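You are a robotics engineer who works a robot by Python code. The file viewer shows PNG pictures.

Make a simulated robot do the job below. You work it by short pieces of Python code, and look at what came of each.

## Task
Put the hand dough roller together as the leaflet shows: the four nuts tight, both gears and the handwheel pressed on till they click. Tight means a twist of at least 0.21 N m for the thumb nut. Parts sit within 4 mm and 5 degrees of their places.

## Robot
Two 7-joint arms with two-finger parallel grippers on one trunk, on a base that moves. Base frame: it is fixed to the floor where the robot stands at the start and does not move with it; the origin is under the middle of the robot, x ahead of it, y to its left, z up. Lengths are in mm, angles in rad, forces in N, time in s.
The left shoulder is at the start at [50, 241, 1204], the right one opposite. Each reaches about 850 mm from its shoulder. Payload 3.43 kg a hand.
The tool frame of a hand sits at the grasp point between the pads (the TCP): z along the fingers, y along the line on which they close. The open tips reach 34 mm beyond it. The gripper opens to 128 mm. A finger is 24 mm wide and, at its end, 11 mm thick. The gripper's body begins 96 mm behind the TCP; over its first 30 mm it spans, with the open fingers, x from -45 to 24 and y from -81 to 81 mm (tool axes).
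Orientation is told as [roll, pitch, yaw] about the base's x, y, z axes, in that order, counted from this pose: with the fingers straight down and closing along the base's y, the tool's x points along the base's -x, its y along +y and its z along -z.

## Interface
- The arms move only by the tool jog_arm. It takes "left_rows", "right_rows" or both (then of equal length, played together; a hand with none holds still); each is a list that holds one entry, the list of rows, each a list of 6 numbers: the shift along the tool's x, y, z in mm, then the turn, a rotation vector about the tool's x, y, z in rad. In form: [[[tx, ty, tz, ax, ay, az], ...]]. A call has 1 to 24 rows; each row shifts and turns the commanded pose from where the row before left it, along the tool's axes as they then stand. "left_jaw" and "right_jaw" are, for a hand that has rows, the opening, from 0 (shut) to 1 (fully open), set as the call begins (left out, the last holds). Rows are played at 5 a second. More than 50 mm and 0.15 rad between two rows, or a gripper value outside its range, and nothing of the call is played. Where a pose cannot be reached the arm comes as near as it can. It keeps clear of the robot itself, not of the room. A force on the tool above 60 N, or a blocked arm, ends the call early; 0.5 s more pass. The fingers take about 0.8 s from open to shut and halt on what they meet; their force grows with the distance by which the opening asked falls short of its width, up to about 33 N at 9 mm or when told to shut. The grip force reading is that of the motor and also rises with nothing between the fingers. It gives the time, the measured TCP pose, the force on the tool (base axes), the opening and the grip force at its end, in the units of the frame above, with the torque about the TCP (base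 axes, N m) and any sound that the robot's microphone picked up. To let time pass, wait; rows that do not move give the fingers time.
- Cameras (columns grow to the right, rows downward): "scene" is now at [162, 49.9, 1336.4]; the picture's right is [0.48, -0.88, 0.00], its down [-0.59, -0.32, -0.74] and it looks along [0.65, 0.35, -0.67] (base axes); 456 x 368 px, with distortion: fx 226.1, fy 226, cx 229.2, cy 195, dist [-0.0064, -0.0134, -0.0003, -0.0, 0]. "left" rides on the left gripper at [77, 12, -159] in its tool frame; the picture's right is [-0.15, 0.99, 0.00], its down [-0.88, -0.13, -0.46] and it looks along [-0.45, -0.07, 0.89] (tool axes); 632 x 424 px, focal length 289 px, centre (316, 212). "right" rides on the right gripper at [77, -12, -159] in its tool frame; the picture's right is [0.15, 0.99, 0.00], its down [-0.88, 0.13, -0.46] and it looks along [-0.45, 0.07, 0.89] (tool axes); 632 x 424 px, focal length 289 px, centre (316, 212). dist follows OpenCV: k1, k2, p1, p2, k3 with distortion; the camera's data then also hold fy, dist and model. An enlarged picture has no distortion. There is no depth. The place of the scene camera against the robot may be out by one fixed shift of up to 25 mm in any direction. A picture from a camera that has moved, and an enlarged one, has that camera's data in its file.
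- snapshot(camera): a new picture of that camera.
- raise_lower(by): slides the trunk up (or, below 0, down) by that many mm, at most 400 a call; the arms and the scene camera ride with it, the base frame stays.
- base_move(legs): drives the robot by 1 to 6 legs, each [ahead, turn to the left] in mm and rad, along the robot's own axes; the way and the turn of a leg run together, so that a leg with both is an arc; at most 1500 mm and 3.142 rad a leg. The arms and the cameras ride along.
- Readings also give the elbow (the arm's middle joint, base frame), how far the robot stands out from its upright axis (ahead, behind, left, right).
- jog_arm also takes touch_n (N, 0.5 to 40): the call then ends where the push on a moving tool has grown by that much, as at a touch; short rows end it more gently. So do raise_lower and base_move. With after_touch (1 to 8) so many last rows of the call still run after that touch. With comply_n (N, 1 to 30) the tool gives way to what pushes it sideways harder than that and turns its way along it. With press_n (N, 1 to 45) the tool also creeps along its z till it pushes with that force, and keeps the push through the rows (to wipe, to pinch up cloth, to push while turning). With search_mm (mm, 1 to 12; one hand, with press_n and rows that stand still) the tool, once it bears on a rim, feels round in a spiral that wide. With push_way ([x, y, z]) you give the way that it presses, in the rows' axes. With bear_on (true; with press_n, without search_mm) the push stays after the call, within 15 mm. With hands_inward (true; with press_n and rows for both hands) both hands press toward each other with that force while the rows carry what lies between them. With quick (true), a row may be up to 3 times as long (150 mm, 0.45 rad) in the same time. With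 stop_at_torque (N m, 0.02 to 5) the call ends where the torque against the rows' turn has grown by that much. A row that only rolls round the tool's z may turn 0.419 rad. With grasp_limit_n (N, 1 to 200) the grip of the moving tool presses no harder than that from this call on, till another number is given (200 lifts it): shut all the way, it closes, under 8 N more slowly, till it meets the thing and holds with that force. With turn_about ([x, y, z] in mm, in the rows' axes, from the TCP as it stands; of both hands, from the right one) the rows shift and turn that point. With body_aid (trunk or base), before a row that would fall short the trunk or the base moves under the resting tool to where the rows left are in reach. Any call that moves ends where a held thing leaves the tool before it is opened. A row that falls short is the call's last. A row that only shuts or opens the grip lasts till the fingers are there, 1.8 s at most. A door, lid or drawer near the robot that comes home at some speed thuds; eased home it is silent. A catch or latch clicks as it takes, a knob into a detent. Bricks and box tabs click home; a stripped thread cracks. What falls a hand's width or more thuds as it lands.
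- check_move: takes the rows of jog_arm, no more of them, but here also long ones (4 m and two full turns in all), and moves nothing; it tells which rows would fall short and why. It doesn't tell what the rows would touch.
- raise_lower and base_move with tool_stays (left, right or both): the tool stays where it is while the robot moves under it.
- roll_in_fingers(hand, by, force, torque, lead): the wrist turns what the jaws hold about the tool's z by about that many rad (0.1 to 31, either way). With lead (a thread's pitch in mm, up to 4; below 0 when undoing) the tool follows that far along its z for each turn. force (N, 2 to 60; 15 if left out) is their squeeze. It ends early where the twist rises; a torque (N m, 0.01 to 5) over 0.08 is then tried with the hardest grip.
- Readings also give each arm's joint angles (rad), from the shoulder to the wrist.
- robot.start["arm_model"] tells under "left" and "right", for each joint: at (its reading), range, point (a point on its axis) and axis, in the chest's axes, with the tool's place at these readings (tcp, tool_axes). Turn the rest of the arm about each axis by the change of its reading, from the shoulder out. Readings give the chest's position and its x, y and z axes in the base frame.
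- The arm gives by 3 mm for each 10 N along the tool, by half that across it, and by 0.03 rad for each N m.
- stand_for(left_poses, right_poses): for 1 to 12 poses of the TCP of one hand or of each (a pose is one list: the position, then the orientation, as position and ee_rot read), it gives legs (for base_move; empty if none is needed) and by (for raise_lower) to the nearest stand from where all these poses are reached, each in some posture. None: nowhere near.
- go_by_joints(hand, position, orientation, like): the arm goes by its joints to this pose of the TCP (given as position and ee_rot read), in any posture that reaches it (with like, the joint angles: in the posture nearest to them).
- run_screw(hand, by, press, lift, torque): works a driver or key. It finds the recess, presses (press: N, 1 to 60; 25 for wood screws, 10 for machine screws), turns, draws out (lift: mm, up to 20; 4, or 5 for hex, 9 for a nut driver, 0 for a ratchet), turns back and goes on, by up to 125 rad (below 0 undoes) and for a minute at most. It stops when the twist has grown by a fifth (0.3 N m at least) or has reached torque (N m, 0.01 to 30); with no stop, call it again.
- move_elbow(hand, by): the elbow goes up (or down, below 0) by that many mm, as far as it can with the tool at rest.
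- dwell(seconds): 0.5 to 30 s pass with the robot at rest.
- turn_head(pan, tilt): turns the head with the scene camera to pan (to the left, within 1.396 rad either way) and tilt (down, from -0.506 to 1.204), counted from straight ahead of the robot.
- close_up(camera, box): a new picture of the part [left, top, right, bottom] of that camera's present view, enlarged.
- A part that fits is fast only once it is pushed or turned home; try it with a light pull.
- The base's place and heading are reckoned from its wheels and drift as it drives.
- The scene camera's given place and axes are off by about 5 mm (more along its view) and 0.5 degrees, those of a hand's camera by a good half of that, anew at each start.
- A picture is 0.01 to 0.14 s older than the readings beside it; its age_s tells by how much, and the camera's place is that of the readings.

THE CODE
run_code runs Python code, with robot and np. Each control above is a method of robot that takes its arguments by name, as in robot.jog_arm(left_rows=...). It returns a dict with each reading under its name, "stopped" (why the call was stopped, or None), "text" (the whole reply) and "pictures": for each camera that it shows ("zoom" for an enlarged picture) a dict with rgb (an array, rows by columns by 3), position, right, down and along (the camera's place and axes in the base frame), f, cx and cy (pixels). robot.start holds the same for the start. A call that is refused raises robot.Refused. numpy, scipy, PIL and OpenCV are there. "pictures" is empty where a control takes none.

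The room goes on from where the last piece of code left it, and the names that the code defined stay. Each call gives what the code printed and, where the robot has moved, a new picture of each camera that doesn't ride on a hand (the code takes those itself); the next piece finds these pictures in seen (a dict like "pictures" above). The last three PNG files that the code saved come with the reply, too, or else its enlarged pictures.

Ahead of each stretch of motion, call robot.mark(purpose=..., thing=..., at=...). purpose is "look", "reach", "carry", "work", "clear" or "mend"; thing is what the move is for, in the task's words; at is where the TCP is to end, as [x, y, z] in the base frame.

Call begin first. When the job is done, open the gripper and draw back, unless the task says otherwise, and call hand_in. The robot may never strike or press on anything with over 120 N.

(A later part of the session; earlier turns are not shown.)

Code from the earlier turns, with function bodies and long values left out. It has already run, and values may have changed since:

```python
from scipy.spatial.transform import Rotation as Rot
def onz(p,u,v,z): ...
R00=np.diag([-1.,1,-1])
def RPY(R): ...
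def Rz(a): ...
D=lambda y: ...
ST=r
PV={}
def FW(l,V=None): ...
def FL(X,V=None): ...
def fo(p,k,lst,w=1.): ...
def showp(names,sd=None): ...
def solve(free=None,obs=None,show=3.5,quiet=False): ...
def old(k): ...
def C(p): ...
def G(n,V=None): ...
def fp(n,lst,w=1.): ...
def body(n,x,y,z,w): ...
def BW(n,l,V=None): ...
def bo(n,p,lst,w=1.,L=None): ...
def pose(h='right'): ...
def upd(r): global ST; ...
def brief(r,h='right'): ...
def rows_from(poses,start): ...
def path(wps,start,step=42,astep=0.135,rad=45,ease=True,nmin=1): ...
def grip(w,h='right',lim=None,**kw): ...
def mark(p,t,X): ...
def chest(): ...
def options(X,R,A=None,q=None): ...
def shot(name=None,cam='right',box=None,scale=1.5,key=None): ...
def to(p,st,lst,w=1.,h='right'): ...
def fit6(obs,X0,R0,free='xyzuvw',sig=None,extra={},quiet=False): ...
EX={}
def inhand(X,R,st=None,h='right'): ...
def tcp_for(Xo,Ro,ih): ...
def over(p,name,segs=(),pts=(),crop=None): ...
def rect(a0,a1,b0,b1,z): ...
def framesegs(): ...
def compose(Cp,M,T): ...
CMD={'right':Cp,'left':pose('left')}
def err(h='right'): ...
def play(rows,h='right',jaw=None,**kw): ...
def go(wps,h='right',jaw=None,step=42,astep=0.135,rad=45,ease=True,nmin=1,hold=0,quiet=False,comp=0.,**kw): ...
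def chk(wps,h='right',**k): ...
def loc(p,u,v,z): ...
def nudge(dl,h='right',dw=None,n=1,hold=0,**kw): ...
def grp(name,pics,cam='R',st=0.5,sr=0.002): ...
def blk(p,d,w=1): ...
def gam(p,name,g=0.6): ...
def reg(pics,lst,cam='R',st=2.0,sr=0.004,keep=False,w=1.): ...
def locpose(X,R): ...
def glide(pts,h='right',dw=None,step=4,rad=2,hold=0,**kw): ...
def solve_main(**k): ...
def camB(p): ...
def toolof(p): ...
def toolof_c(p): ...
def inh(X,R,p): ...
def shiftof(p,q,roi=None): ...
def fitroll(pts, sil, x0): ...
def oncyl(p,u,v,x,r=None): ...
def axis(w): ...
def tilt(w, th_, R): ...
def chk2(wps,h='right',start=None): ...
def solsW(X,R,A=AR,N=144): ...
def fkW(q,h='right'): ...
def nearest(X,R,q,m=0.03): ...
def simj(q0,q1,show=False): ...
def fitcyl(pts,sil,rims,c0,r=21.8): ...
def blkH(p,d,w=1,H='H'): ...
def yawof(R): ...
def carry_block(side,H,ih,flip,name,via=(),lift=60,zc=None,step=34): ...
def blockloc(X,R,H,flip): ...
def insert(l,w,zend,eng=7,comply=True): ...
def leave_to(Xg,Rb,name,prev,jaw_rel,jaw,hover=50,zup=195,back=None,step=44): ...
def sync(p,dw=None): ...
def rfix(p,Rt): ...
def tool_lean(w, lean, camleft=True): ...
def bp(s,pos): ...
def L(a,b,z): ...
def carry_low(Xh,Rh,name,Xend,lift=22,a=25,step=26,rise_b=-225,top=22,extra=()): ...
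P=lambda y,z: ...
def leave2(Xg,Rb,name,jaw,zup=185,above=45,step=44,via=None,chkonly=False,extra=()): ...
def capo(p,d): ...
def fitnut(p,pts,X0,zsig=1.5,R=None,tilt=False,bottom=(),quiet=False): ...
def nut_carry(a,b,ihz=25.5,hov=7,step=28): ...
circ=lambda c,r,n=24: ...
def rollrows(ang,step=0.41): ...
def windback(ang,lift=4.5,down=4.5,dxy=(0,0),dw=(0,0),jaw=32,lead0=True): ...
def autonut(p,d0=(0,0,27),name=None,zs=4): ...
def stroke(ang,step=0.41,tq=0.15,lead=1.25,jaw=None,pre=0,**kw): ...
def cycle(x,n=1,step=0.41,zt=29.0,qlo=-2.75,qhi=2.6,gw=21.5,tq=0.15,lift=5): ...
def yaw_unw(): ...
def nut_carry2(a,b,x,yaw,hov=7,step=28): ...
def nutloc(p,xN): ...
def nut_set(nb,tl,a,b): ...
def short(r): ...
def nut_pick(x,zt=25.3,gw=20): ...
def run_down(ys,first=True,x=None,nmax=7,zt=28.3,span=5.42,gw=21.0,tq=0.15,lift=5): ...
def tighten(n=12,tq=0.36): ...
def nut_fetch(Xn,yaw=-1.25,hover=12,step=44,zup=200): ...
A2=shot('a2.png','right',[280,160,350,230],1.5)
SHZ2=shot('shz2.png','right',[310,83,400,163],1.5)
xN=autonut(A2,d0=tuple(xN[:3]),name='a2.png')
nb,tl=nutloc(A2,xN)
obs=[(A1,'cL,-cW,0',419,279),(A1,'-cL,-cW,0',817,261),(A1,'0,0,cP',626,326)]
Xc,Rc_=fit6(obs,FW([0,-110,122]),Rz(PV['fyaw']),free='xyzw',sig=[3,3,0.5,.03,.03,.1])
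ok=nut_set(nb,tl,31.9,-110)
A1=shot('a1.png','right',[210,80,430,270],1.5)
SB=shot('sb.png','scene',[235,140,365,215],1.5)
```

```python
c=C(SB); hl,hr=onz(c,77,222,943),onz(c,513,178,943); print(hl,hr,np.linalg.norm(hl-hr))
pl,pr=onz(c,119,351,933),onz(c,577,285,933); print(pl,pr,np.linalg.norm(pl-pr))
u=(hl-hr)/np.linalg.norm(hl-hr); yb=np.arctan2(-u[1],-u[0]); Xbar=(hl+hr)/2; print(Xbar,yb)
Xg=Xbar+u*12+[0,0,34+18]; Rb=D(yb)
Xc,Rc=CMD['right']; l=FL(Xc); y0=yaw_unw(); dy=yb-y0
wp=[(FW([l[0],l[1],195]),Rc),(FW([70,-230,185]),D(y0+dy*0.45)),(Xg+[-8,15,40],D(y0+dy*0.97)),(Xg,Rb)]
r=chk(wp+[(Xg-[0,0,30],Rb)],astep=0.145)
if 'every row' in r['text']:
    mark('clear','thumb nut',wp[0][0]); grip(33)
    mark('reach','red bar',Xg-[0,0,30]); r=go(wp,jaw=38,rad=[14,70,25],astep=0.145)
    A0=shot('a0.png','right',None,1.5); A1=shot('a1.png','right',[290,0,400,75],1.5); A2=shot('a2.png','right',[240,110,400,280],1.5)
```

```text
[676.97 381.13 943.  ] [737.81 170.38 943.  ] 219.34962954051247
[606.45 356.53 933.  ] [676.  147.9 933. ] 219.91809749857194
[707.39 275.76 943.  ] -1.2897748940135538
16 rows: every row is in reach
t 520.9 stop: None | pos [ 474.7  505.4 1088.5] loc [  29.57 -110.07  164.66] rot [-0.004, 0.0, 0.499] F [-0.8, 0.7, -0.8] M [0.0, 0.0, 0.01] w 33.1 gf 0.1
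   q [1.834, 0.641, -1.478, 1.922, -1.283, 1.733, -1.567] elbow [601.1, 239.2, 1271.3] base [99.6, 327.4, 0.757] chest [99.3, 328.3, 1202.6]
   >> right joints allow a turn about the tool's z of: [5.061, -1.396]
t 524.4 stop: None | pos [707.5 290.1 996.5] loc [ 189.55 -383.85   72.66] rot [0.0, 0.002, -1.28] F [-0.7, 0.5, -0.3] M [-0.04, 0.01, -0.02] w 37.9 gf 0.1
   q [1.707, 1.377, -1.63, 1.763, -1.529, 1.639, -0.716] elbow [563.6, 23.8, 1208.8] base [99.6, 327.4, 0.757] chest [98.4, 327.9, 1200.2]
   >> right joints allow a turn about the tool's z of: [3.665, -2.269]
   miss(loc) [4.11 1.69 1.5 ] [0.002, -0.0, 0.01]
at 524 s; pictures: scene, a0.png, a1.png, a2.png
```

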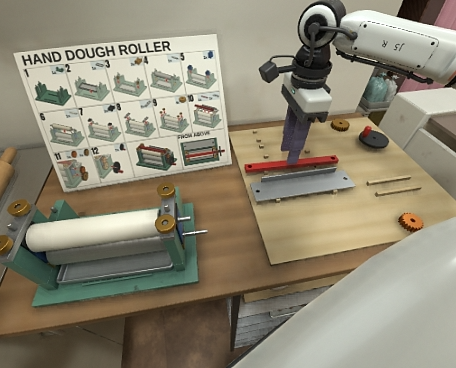

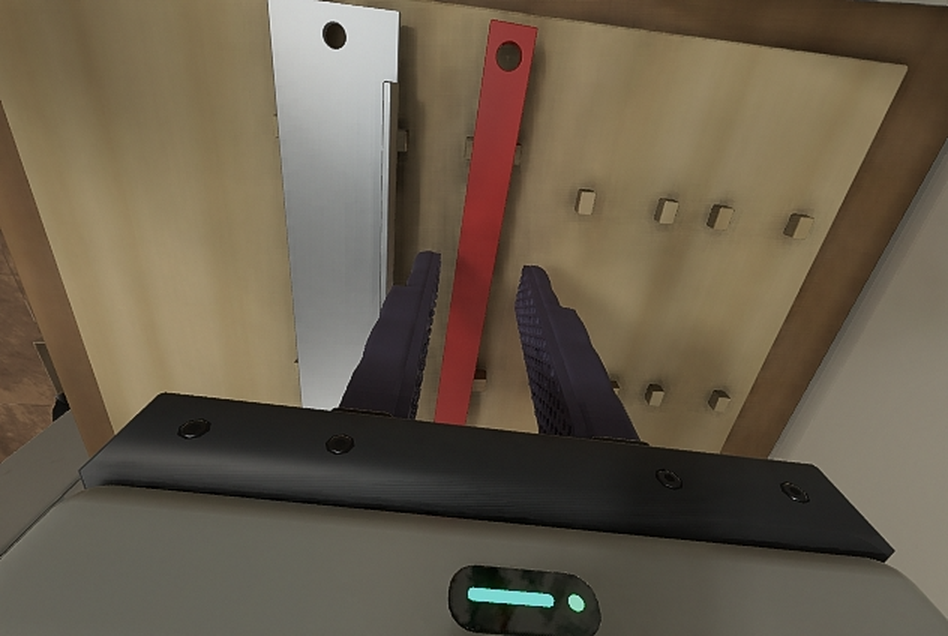

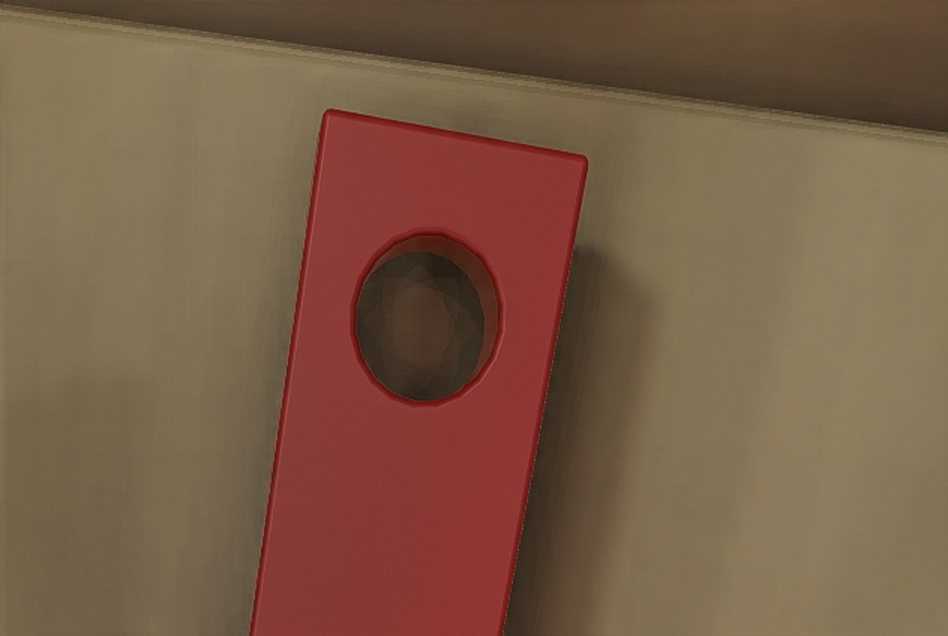

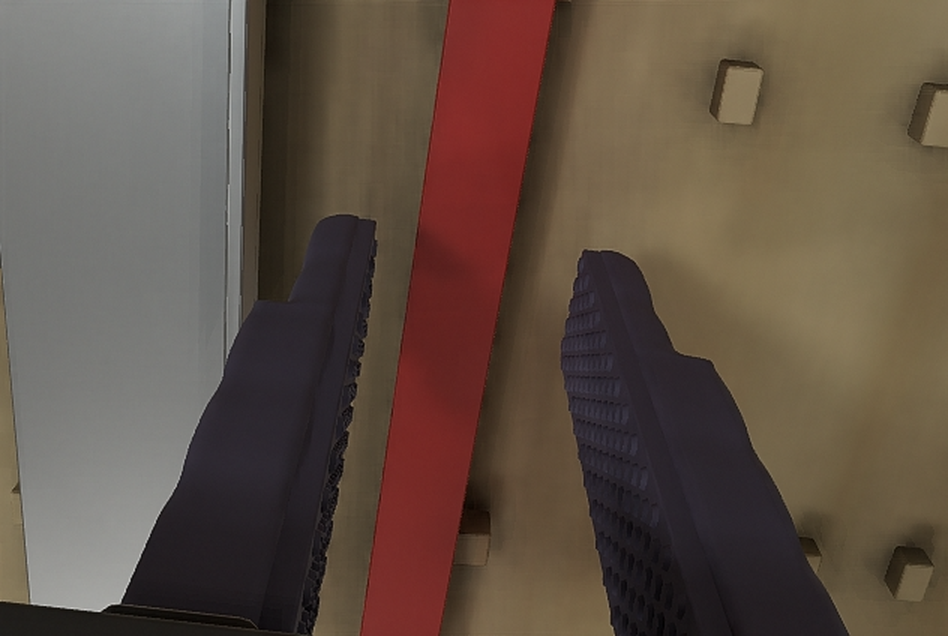

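```python
def baro(p,hole=None,c0=None,c1=None,le=(),ri=()):
    o=[]
    if hole: o.append((p,'-110,0,0',*hole))
    if c0: o.append((p,'-rL,-rW,0',*c0))
    if c1: o.append((p,'-rL,rW,0',*c1))
    return o+[(p,'[-100,-rW,0],[100,-rW,0]',*q) for q in le]+[(p,'[-100,rW,0],[100,rW,0]',*q) for q in ri]
obs=baro(A1,(427,317),(324,108),(589,157),[(250,635)],[(503,635)])+baro(A2,le=[(447,0),(360,635)],ri=[(555,0),(439,635)])
Xr,Rr=fit6(obs,np.r_[Xbar[:2],943],Rz(yb),free='xyzw',sig=[9,9,1,.03,.03,.1],extra=dict(rL=122,rW=9)); PV['rL']=EX['rL']; PV['rW']=EX['rW']
print(Xr,yawof(Rr)); d,Rin=inh(Xr,Rr,A1); c=C(A1); print('hole dia',np.linalg.norm(onz(c,353,312,943)-onz(c,502,322,943)))
c=C(A0); print('plate hole',onz(c,334,35,933),'corners',onz(c,400,11,933),onz(c,269,0,933),'lip',onz(c,387,81,949))
```

```text
fit rms 0.78 d [0.62 1.51 0.  ] [0.0, 0.0, 0.001] {'rL': 121.59, 'rW': 9.79} sd [0.106, 0.11, 1.0, 0.001, 0.094, 0.06]
[709.01 275.57 943.  ] -1.288583444299046
in hand [-13.24  -1.66  51.47] [-0.002, -0.002, 0.009]
hole dia 11.142484742486339
plate hole [606.41 357.35 933.  ] corners [629.25 377.38 933.  ] [578.2  357.87 933.  ] lip [635.75 351.18 949.  ]
at 524 s; pictures: none, as the robot has not moved
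```

```python
X0,R0_=CMD['right']; Xg=X0+R0_@np.array([0,-2.0,51.47-22]); Rg=R0_@Rz(0.007)
r=go([(Xg+[0,0,12],Rg),(Xg,Rg)],jaw=32,step=14,rad=5)
r=grip(11)
A1=shot('a1.png','right',[290,0,400,75],1.5); A2=shot('a2.png','right',[240,110,400,280],1.5)
```

```text
t 525.5 stop: None | pos [705.1 287.2 966. ] loc [ 186.41 -385.93   42.16] rot [0.001, -0.001, -1.289] F [0.1, 0.4, -0.1] M [0.02, -0.01, 0.0] w 31.9 gf 0.1
   q [1.648, 1.388, -1.655, 1.778, -1.559, 1.559, -0.705] elbow [564.1, 22.2, 1205.9] base [99.6, 327.4, 0.757] chest [98.4, 327.8, 1200.2]
   >> right joints allow a turn about the tool's z of: [3.665, -2.269]
   miss(loc) [ 2.97 -0.41  0.47] [-0.001, -0.001, 0.008]
t 526.3 stop: None | pos [705.1 287.2 966. ] loc [ 186.41 -385.93   42.16] rot [0.001, 0.0, -1.289] F [0.3, 0.2, -0.9] M [-0.01, 0.01, 0.02] w 19.1 gf 27.1
   q [1.646, 1.388, -1.655, 1.778, -1.559, 1.559, -0.705] elbow [564.1, 22.2, 1205.9] base [99.6, 327.4, 0.757] chest [98.4, 327.8, 1200.2]
   >> right joints allow a turn about the tool's z of: [3.665, -2.269]
at 526 s; pictures: scene, a1.png, a2.png
```

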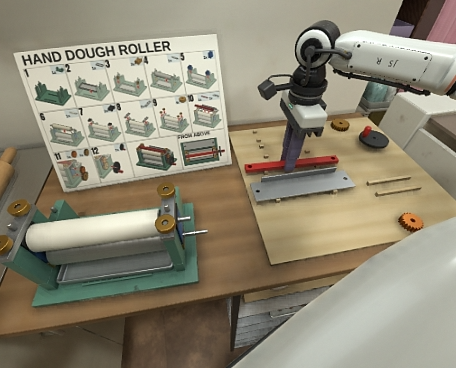

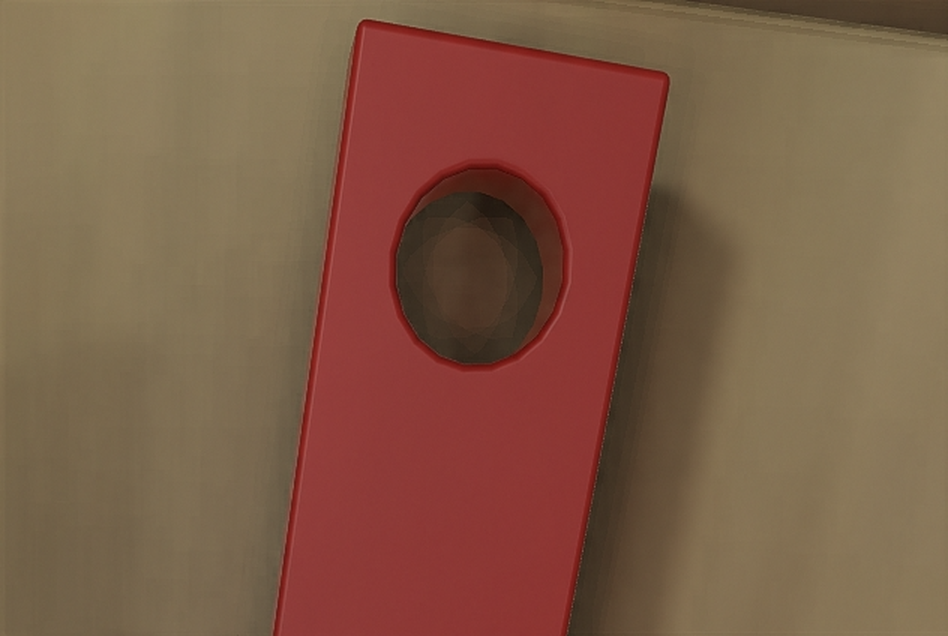

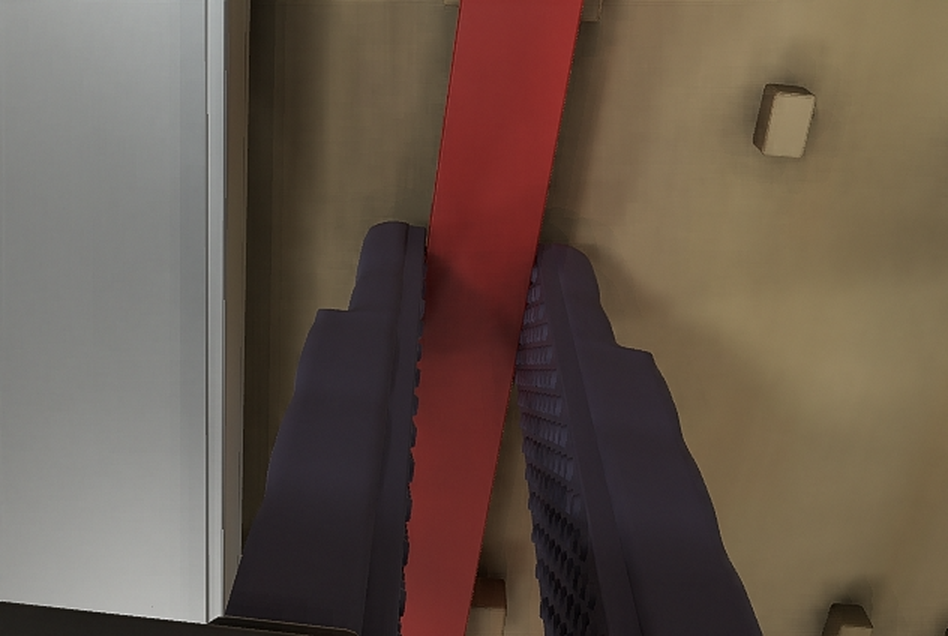

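```python
obs=baro(A1,(480,266),(359,18),(671,73),[(273,635)],[(570,635)])+baro(A2,le=[(459,0)],ri=[(584,0),(465,635)])
Xr,Rr=fit6(obs,Xr,Rr,free='xyzw',sig=[9,9,2,.03,.03,.1]); ihR=inh(Xr,Rr,A1); RB0=(A1,A2)
Ro=Rz(PV['fyaw']-np.pi/2); Xh,Rh=tcp_for(FW([-0.7,-0.5,134.6+8+15]),Ro,ihR); print(FL(Xh),RPY(Rh))
X0,R0_=CMD['right']; l0=FL(X0); lh=FL(Xh)
wp=[(X0+[0,0,38],R0_),(FW([135,-300,140]),Rh),(FW([72,-160,lh[2]+14]),Rh),(FW([lh[0],lh[1]-5,lh[2]+14]),Rh),(Xh,Rh)]
r=chk(wp+[(Xh-[0,0,22],Rh)],step=26)
if 'every row' in r['text']:
    mark('carry','red bar',Xh-[0,0,21]); r=go(wp,rad=[16,50,50,12],step=26)
    A1=shot('a1.png','right',[270,0,410,95],1.5); gam(A1,'a1.png',0.7); A0=shot('a0.png','right',None,1.5)
    A3=shot('a3.png','scene',[0,160,210,280],1.5); gam(A3,'a3.png',0.7)
```

```text
fit rms 0.92 d [-0.48 -1.96  1.71] [0.0, 0.0, -0.002] {} sd [0.087, 0.123, 0.568, 0.001]
in hand [-12.5    0.1   21.26] [-0.001, -0.001, 0.001]
[ -0.78  11.98 178.87] [-0.    0.   -1.27]
22 rows: every row is in reach
t 530.9 stop: None | pos [ 409.7  612.7 1103.4] loc [ -1.35  11.51 179.56] rot [-0.003, -0.001, -1.265] F [0.3, -0.3, -1.4] M [0.02, -0.03, -0.02] w 19.1 gf 26.7
   q [1.915, 0.234, -1.559, 1.569, -1.234, 1.665, 0.236] elbow [548.2, 349.0, 1305.3] base [99.6, 327.4, 0.757] chest [99.0, 328.5, 1201.7]
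   >> right joints allow a turn about the tool's z of: [3.316, -3.142]
   miss(loc) [-0.58 -0.47  0.69] [-0.002, 0.002, 0.009]
at 531 s; pictures: scene, a1.png, a0.png, a3.png
```

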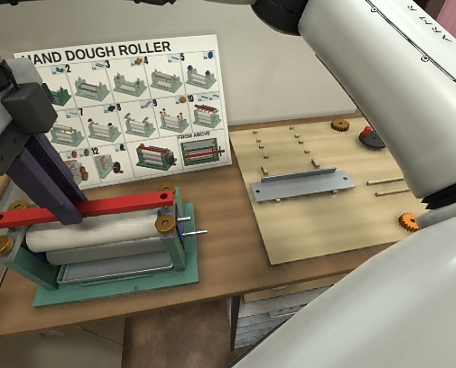

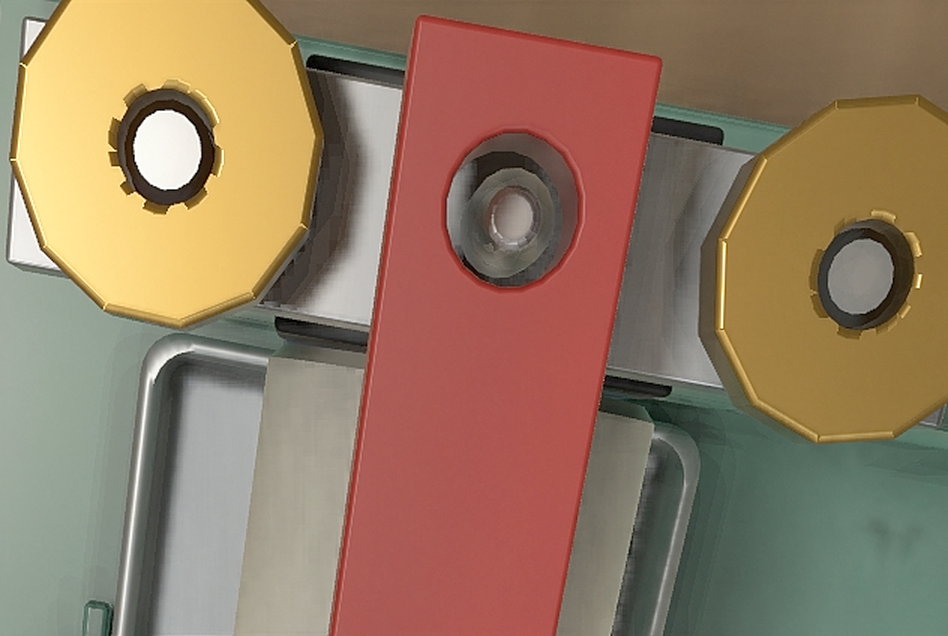

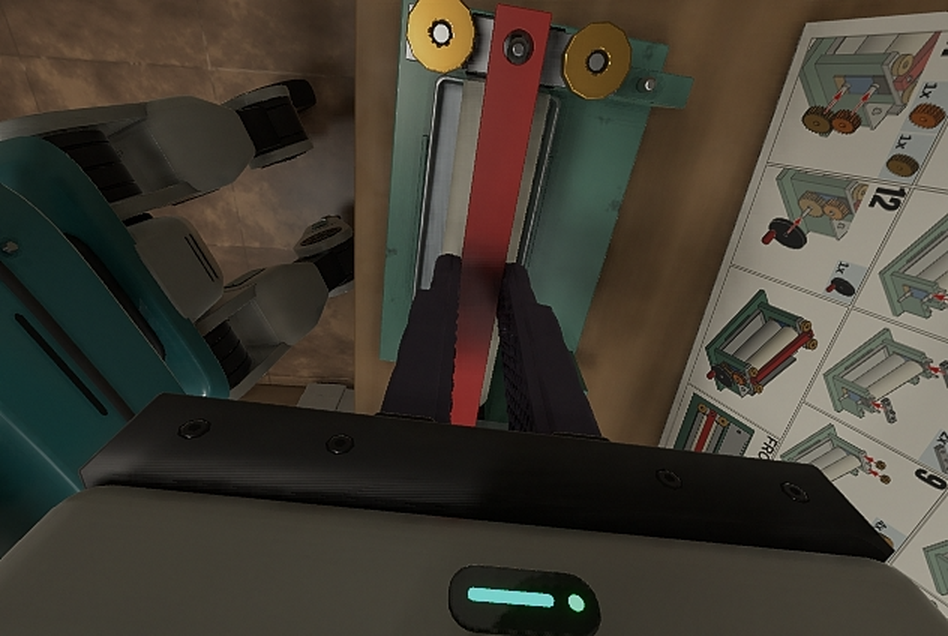

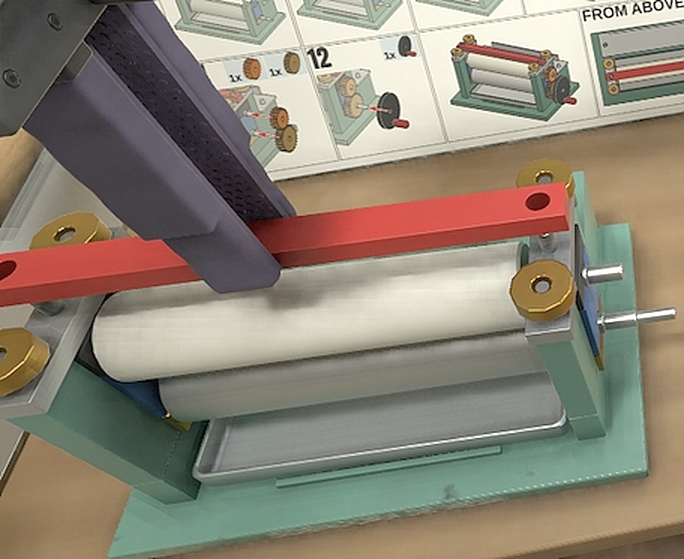

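```python
A2=shot('a2.png','right',[235,150,415,290],1.5); gam(A2,'a2.png',0.6)
A4=shot('a4.png','right',[395,15,475,85],1.5); gam(A4,'a4.png',0.6)
A5=shot('a5.png','scene',[140,178,200,240],1.5); gam(A5,'a5.png',0.7)
```

```text
at 531 s; pictures: a2.png, a4.png, a5.png
```

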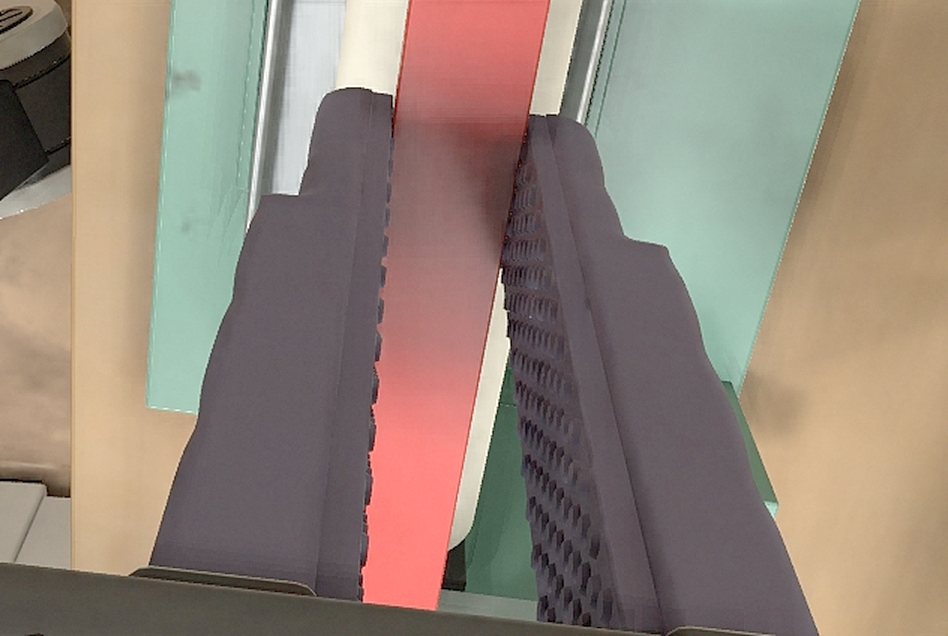

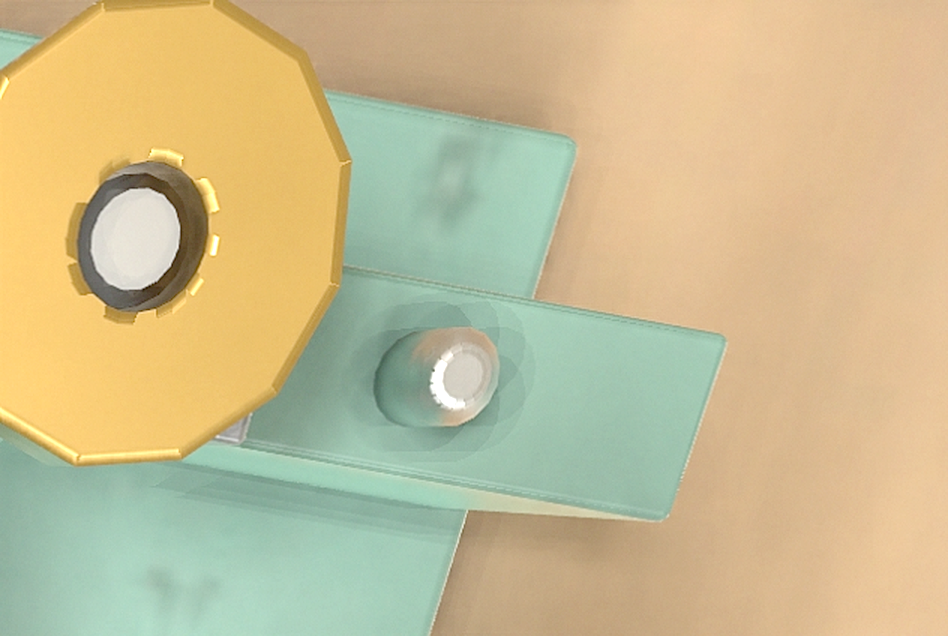

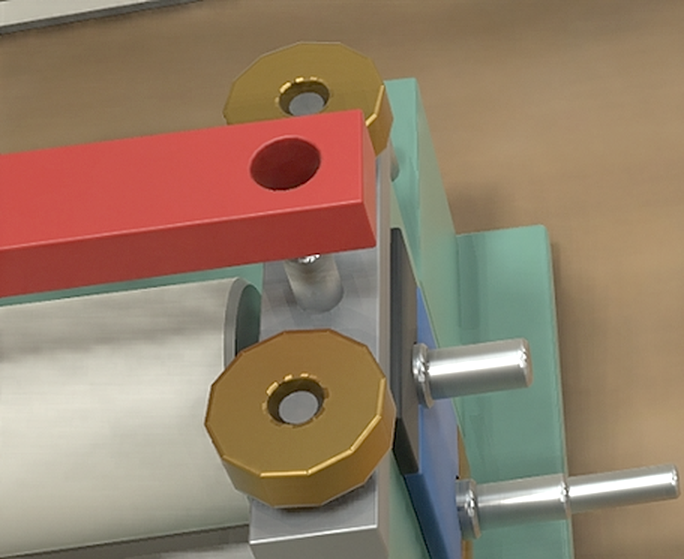

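```python
reg([A1,A2,A4,A0],[(A1,'-sa,sb,zs',167,150),(A1,'sa,sb,zs',861,276),(A4,'ap,sb,zpin',462,375),(A4,'ab2,bl,0',578,138),(A4,'ab,LO,zr',728,335),(A4,'ab,LI,zr',668,521),(A2,'af,-br,0',145,407)])
Xt,Rt=toolof_c(A1)
obs=baro(A1,(513,210),(417,15),(663,57),[(329,635)],[(555,635)])+baro(A2,le=[(408,0)],ri=[(550,0),(438,610)])
Xr,Rr=fit6(obs,Xt+Rt@ihR[0],Rt@ihR[1],sig=[3,3,1.5,.01,.01,.1]); inh(Xr,Rr,A1)
hL,hR=[FL(Xr+Rr@[s*110,0,-15]) for s in(-1,1)]; print('holes bottom',hL,hR,'pin L',FL(onz(C(A1),513,215,PV['fz']+134.6)))
reg([A5,A3],[(A5,'-sa,-sb,zs',298,406),(A5,'sa,-sb,zs',307,104),(A5,'ab2,-br,0',547,225),(A5,'ab,RO,zr',415,78),(A3,'af,-br,0',647,473)],cam='S1')
for z in (157,158.5,160): print(z,FL(onz(C(A5),285,163,PV['fz']+z)))
```

```text
rms 1.51
  off  ab,LI,zr (668, 521) [-0.18 -4.51]
h42 cam shift loc [ 0.03  0.29 -0.13] rot [-0.0048, 0.0005, -0.0021]
fit rms 0.83 d [-0.06 -0.1   0.34] [0.003, -0.006, -0.001] {} sd [0.109, 0.145, 0.938, 0.01, 0.008, 0.001]
in hand [-12.45  -0.    20.92] [-0.005, -0.007, 0.002]
holes bottom [ -2.35 107.92 141.16] [  -0.19 -112.04  144.42] pin L [ -0.56 109.75 134.6 ]
rms 0.96
h43 cam shift loc [ 0.23 -0.05 -3.91] rot [0.0049, -0.0022, 0.001]
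157 [  -2.27 -112.21  157.  ]
158.5 [  -3.63 -112.58  158.5 ]
160 [  -4.99 -112.94  160.  ]
at 531 s; pictures: none, as the robot has not moved
```

```python
z0=pose()[0][2]
r=glide([(0.9,1.65,-3),(0.9,1.65,-27)],dw=[0.003,0,-0.008],touch_n=5,step=4.5)
A1=shot('a1.png','right',[270,0,410,95],1.5); gam(A1,'a1.png',0.7)
A3=shot('a3.png','scene',[0,160,210,280],1.5); gam(A3,'a3.png',0.7); A5=shot('a5.png','scene',[140,178,200,240],1.5); gam(A5,'a5.png',0.7)
```

```text
t 532.9 stop: stopped in row 7 (right hand): the force on the tool changed by as much as was asked; the commanded pose now lies on the row's line, as far along as the tool got | pos [ 409.4  612.8 1083.9] loc [ -1.61  11.69 160.06] rot [-0.001, 0.001, -1.276] F [0.7, 0.1, 0.4] M [0.13, 0.0, 0.01] w 19.1 gf 26.7
   q [1.881, 0.243, -1.58, 1.6, -1.265, 1.628, 0.26] elbow [552.0, 349.2, 1296.3] base [99.6, 327.4, 0.757] chest [98.8, 328.5, 1201.7]
   >> right joints allow a turn about the tool's z of: [3.316, -3.316]
   >> stopped in row 7 (right hand): the force on the tool changed by as much as was asked; the commanded pose now lies on the row's line, as far along as the tool got
   moved(loc) [ -0.26   0.18 -19.5 ] [0.002, -0.002, -0.011] F loc [ 0.7  -0.11  0.4 ] M loc [ 0.12 -0.04  0.01]
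at 533 s; pictures: scene, a1.png, a3.png, a5.png
```

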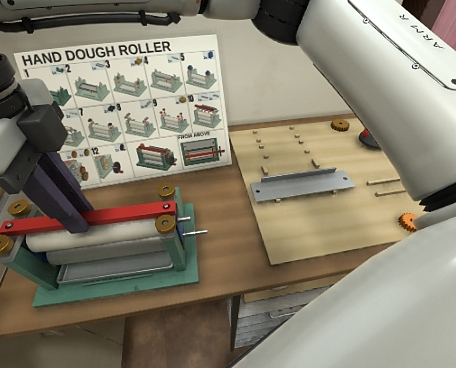

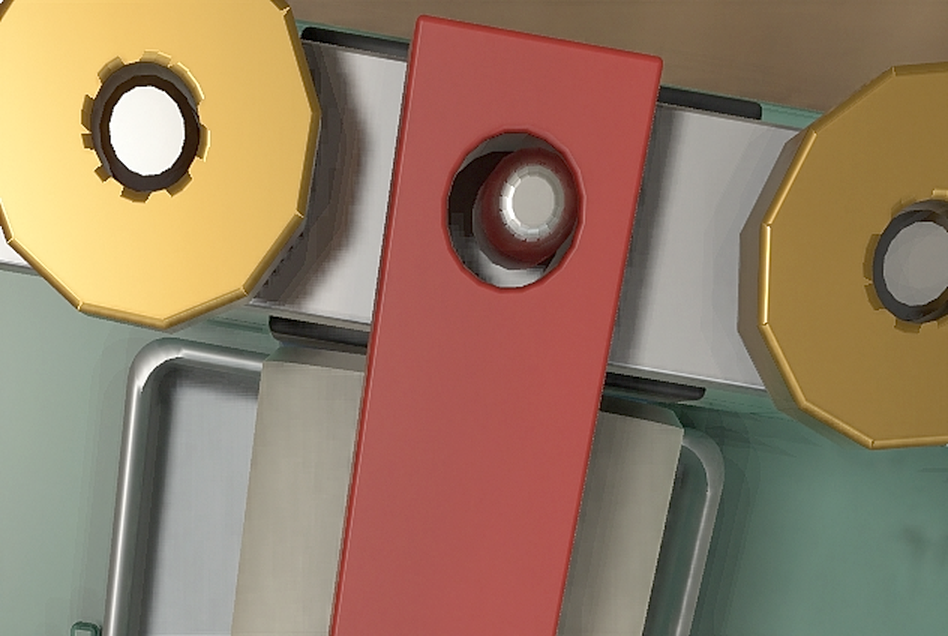

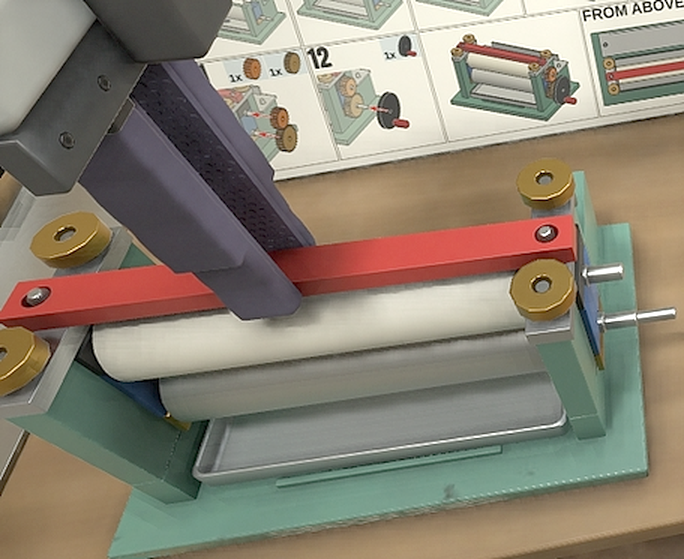

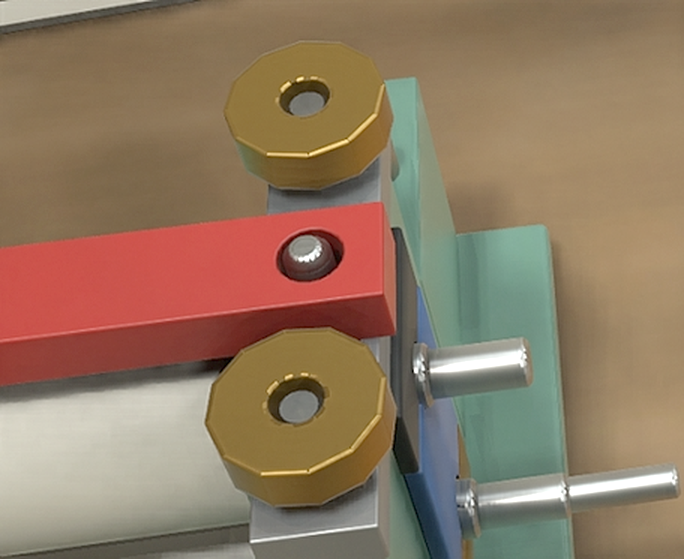

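```python
u=(pl-pr)/np.linalg.norm(pl-pr); yb=np.arctan2(-u[1],-u[0]); Xpl=(pl+pr)/2; print(Xpl,yb)
Xg=Xpl+u*8+[0,0,34+22]; Rb=D(yb)
Xc,Rc=CMD['right']; l=FL(Xc)
wp=[(FW([l[0],l[1],195]),Rc),(FW([60,-200,188]),Rb),(Xg+[-6,12,40],Rb),(Xg,Rb)]
r=chk(wp+[(Xg-[0,0,32],Rb)],astep=0.145)
if 'every row' in r['text']:
    mark('clear','red bar',wp[0][0]); grip(28)
    mark('reach','feed plate',Xg-[0,0,32]); r=go(wp,jaw=74,rad=[14,80,25],astep=0.145)
    A1=shot('a1.png','right',[260,0,420,108],1.5); A2=shot('a2.png','right',[220,110,420,280],1.5)
    A3=shot('a3.png','scene',[0,160,210,280],1.5); gam(A3,'a3.png',0.7)
```

```text
[641.23 252.22 933.  ] -1.2490376689498635
14 rows: every row is in reach
t 533.6 stop: None | pos [ 409.4  612.8 1083.8] loc [ -1.61  11.69 159.96] rot [-0.001, 0.001, -1.276] F [-1.5, 0.0, 0.2] M [0.0, 0.0, 0.02] w 28.0 gf 0.1
   q [1.881, 0.243, -1.58, 1.6, -1.265, 1.628, 0.26] elbow [552.0, 349.2, 1296.3] base [99.6, 327.4, 0.757] chest [98.8, 328.5, 1201.7]
   >> right joints allow a turn about the tool's z of: [3.316, -3.316]
t 536.7 stop: None | pos [640.2 261.8 989.6] loc [ 116.93 -391.32   65.76] rot [-0.002, -0.001, -1.25] F [-0.7, 0.4, -1.1] M [0.02, -0.01, 0.03] w 74.4 gf 0.0
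   q [1.67, 1.546, -1.592, 2.065, -1.529, 1.642, -0.614] elbow [533.0, -16.9, 1206.0] base [99.6, 327.4, 0.757] chest [98.7, 328.5, 1201.8]
   >> right joints allow a turn about the tool's z of: [3.491, -2.269]
   miss(loc) [2.02 1.47 0.6 ] [-0.001, 0.002, -0.001]
at 537 s; pictures: scene, a1.png, a2.png, a3.png
```

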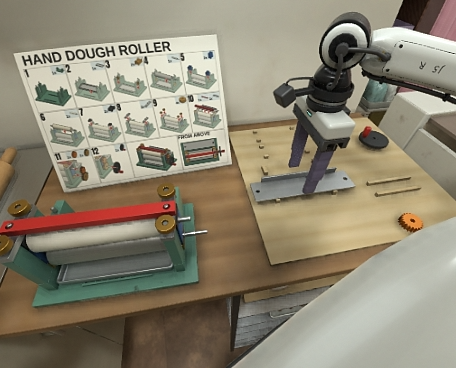

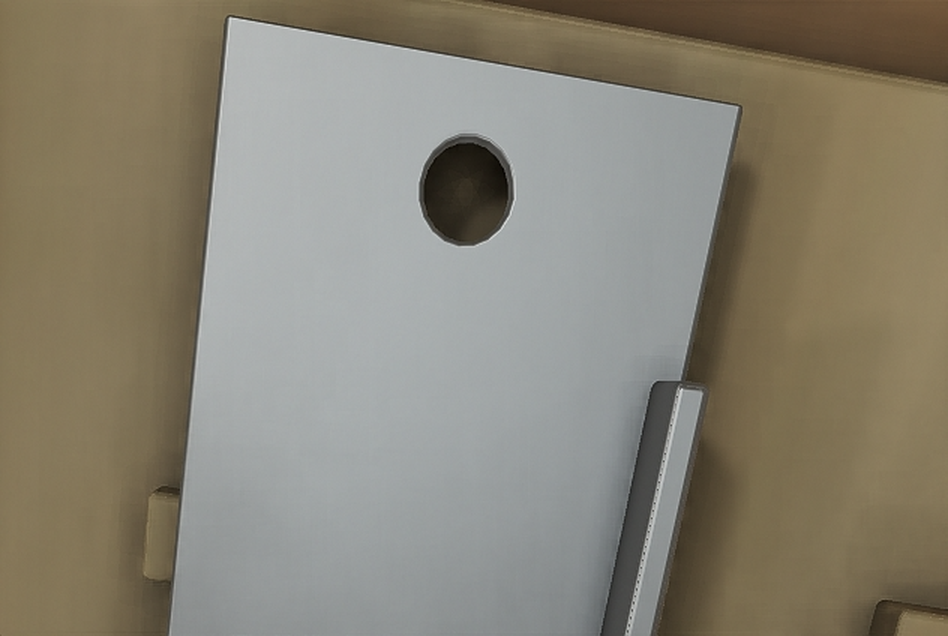

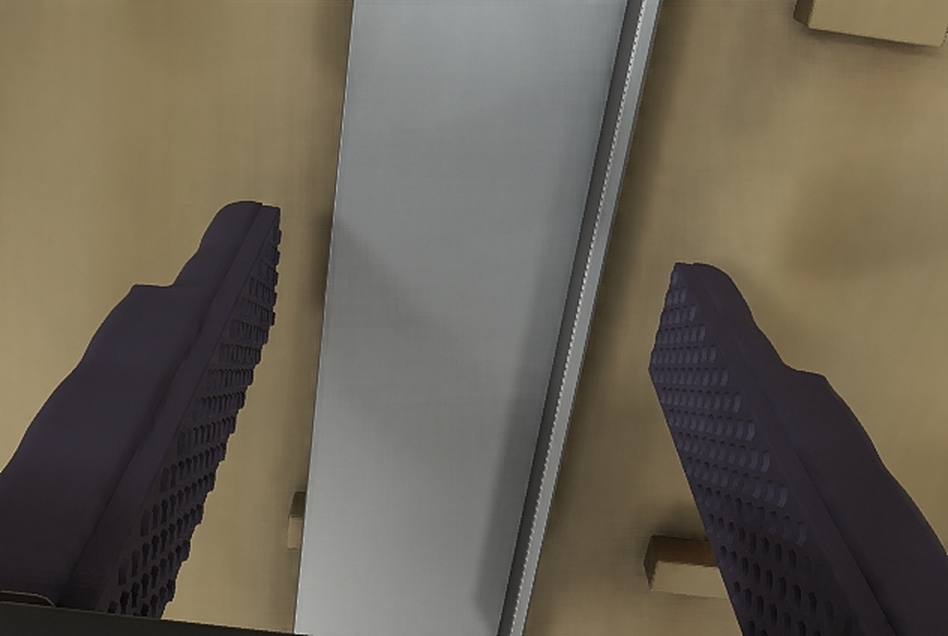

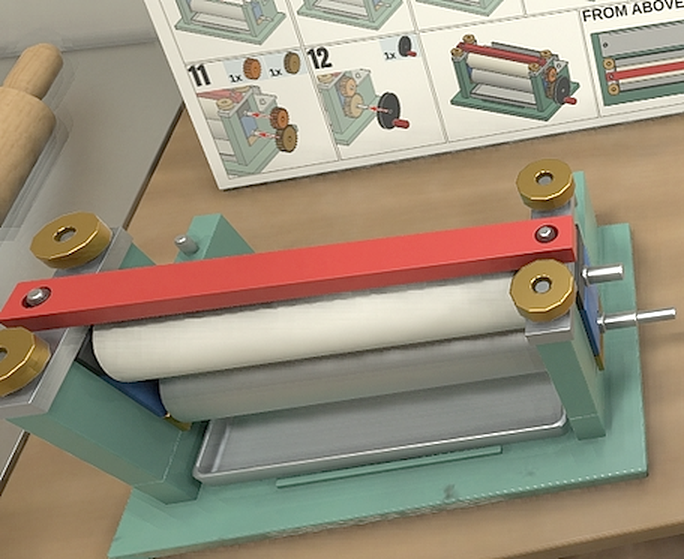

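```python
def plo(p,hole=None,c0=None,c1=None,le=(),lip=None,lipe=()):
    o=[]
    if hole: o.append((p,'-110,pY,0',*hole))
    if c0: o.append((p,'-pL,-pW,0',*c0))
    if c1: o.append((p,'-pL,pW,0',*c1))
    if lip: o.append((p,'-pM,pW,pH',*lip))
    return o+[(p,'[-100,-pW,0],[100,-pW,0]',*q) for q in le]+[(p,'[-100,pW,pH],[100,pW,pH]',*q) for q in lipe]
obs=plo(A1,(467,190),(227,15),(743,105),[(169,635)],(706,389),[(654,635)])+plo(A2,le=[(353,0),(294,632)],lipe=[(661,0),(522,635)])
Xp,Rp=fit6(obs,np.r_[Xpl[:2],933],Rz(yb),free='xyzw',sig=[9,9,0.7,.03,.03,.1],extra=dict(pL=122,pW=27,pY=0,pM=90,pH=16))
for k in('pL','pW','pY','pM','pH'): PV[k]=EX[k]
print(Xp,yawof(Rp)); d,Rin=inh(Xp,Rp,A1); c=C(A1); print('hole dia',np.linalg.norm(onz(c,420,186,933)-onz(c,514,194,933)))
wz=Rot.from_matrix(Rin@R00).as_rotvec()[2]
X0,R0_=CMD['right']; Xg=X0+R0_@np.array([0,d[1]-0.3,d[2]-24]); Rg=R0_@Rz(wz)
r=go([(Xg+[0,0,14],Rg),(Xg,Rg)],jaw=2*PV['pW']+13,step=14,rad=5)
A1=shot('a1.png','right',[260,0,420,108],1.5); A2=shot('a2.png','right',[220,110,420,280],1.5)
```

```text
fit rms 0.4 d [-0.58 -0.3   0.  ] [0.0, 0.0, -0.001] {'pL': 121.77, 'pW': 27.64, 'pY': -0.1, 'pM': 94.55, 'pH': 13.48} sd [0.114, 0.118, 0.7, 0.001, 0.118, 0.112, 0.127, 0.144, 0.706]
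[640.76 252.67 933.  ] -1.250319859330095
in hand [-10.2   -1.28  55.74] [-0.003, -0.0, 0.0]
hole dia 10.257915248507121
t 537.7 stop: None | pos [638.9 261.  957.1] loc [ 115.45 -391.71   33.26] rot [-0.003, -0.001, -1.25] F [0.7, 0.4, -0.6] M [-0.01, 0.01, 0.0] w 68.2 gf 0.1
   q [1.6, 1.555, -1.634, 2.072, -1.585, 1.546, -0.616] elbow [534.7, -22.3, 1201.3] base [99.6, 327.4, 0.757] chest [98.8, 328.5, 1201.8]
   >> right joints allow a turn about the tool's z of: [3.491, -2.269]
   miss(loc) [ 2.13  1.12 -0.16] [-0.001, 0.003, -0.001]
at 538 s; pictures: scene, a1.png, a2.png
```

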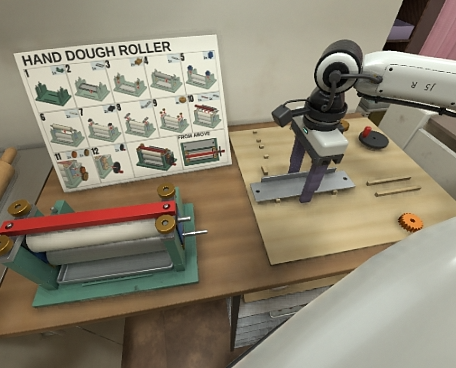

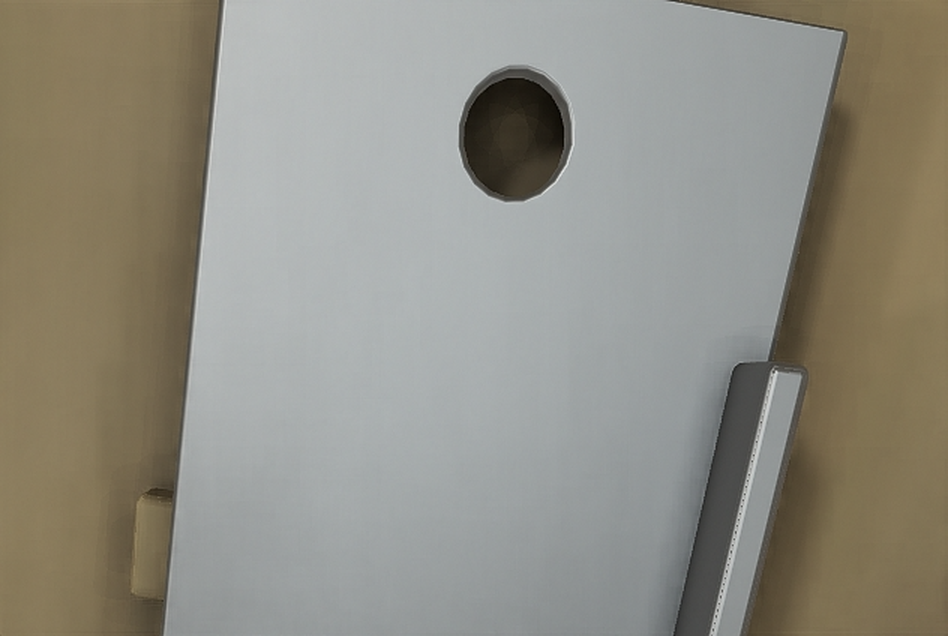

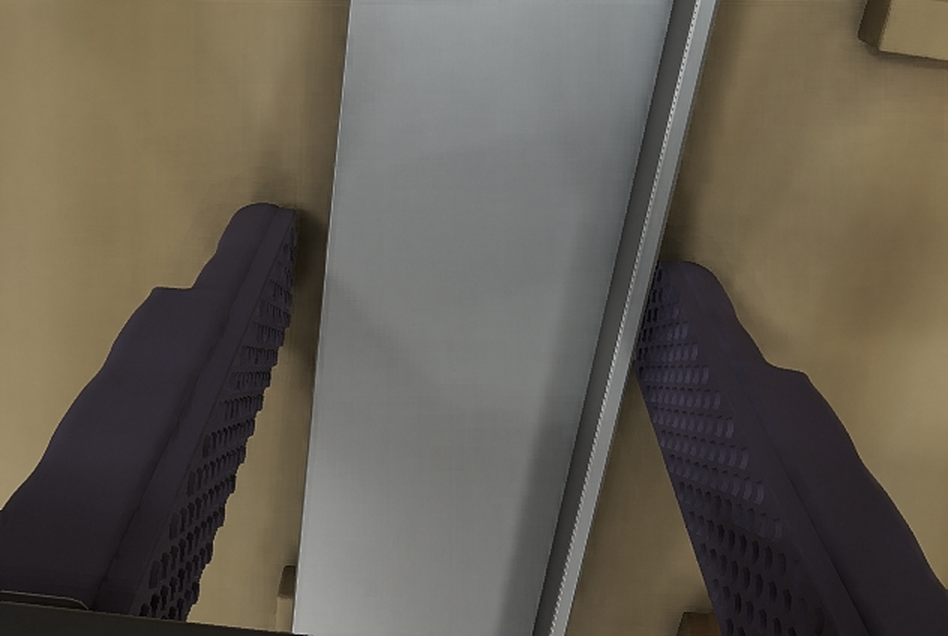

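```python
r=grip(46)
PG=shot('a0.png','right',[260,0,420,108],1.5)
ihP=(np.array([-10.,0.2,23.5]),R00.T.copy())
Ro=Rz(PV['fyaw']-np.pi/2); Xh,Rh=tcp_for(FW([78.3,0,73.2+7+4]),Ro,ihP); print(FL(Xh),RPY(Rh))
X0,R0_=CMD['right']; l0=FL(X0); lh=FL(Xh)
wp=[(X0+[0,0,24],R0_),(FW([112,-335,l0[2]+30]),Rh),(FW([108,-250,lh[2]+10]),Rh),(FW([106,-60,lh[2]+10]),Rh),(FW([lh[0]+2,lh[1]-4,lh[2]+10]),Rh),(Xh,Rh)]
r=chk(wp+[(Xh-[0,0,22],Rh)],step=24)
if 'every row' in r['text'] and 52<ST['right_width']<57:
    mark('carry','feed plate',Xh-[0,0,19]); r=go(wp,rad=[12,30,30,35,10],step=24)
    A1=shot('a1.png','right',[260,0,420,108],1.5); gam(A1,'a1.png',0.8); A2=shot('a2.png','right',[200,110,420,290],1.5); gam(A2,'a2.png',0.7)
```

```text
t 538.5 stop: None | pos [638.8 261.  957.1] loc [ 115.35 -391.68   33.26] rot [-0.003, -0.001, -1.25] F [-0.5, 0.6, -0.1] M [0.01, -0.01, -0.02] w 55.5 gf 31.1
   q [1.6, 1.557, -1.634, 2.073, -1.585, 1.545, -0.616] elbow [534.7, -22.3, 1201.3] base [99.6, 327.4, 0.757] chest [98.8, 328.5, 1201.8]
   >> right joints allow a turn about the tool's z of: [3.491, -2.269]
[ 78.1  10.  107.7] [ 0.    0.   -1.28]
21 rows: every row is in reach
t 543.0 stop: None | pos [ 485.7  636.9 1032.4] loc [ 78.4   12.52 108.56] rot [-0.001, 0.008, -1.274] F [0.0, 0.2, -1.6] M [0.02, 0.01, -0.02] w 55.7 gf 31.1
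   q [1.756, 0.283, -1.618, 1.422, -1.396, 1.595, 0.03] elbow [566.2, 344.4, 1256.1] base [99.6, 327.4, 0.757] chest [100.6, 329.0, 1200.9]
   >> right joints allow a turn about the tool's z of: [2.967, -2.967]
   miss(loc) [0.3  2.52 0.86] [0.008, 0.001, 0.001]
at 543 s; pictures: scene, a0.png, a1.png, a2.png
```

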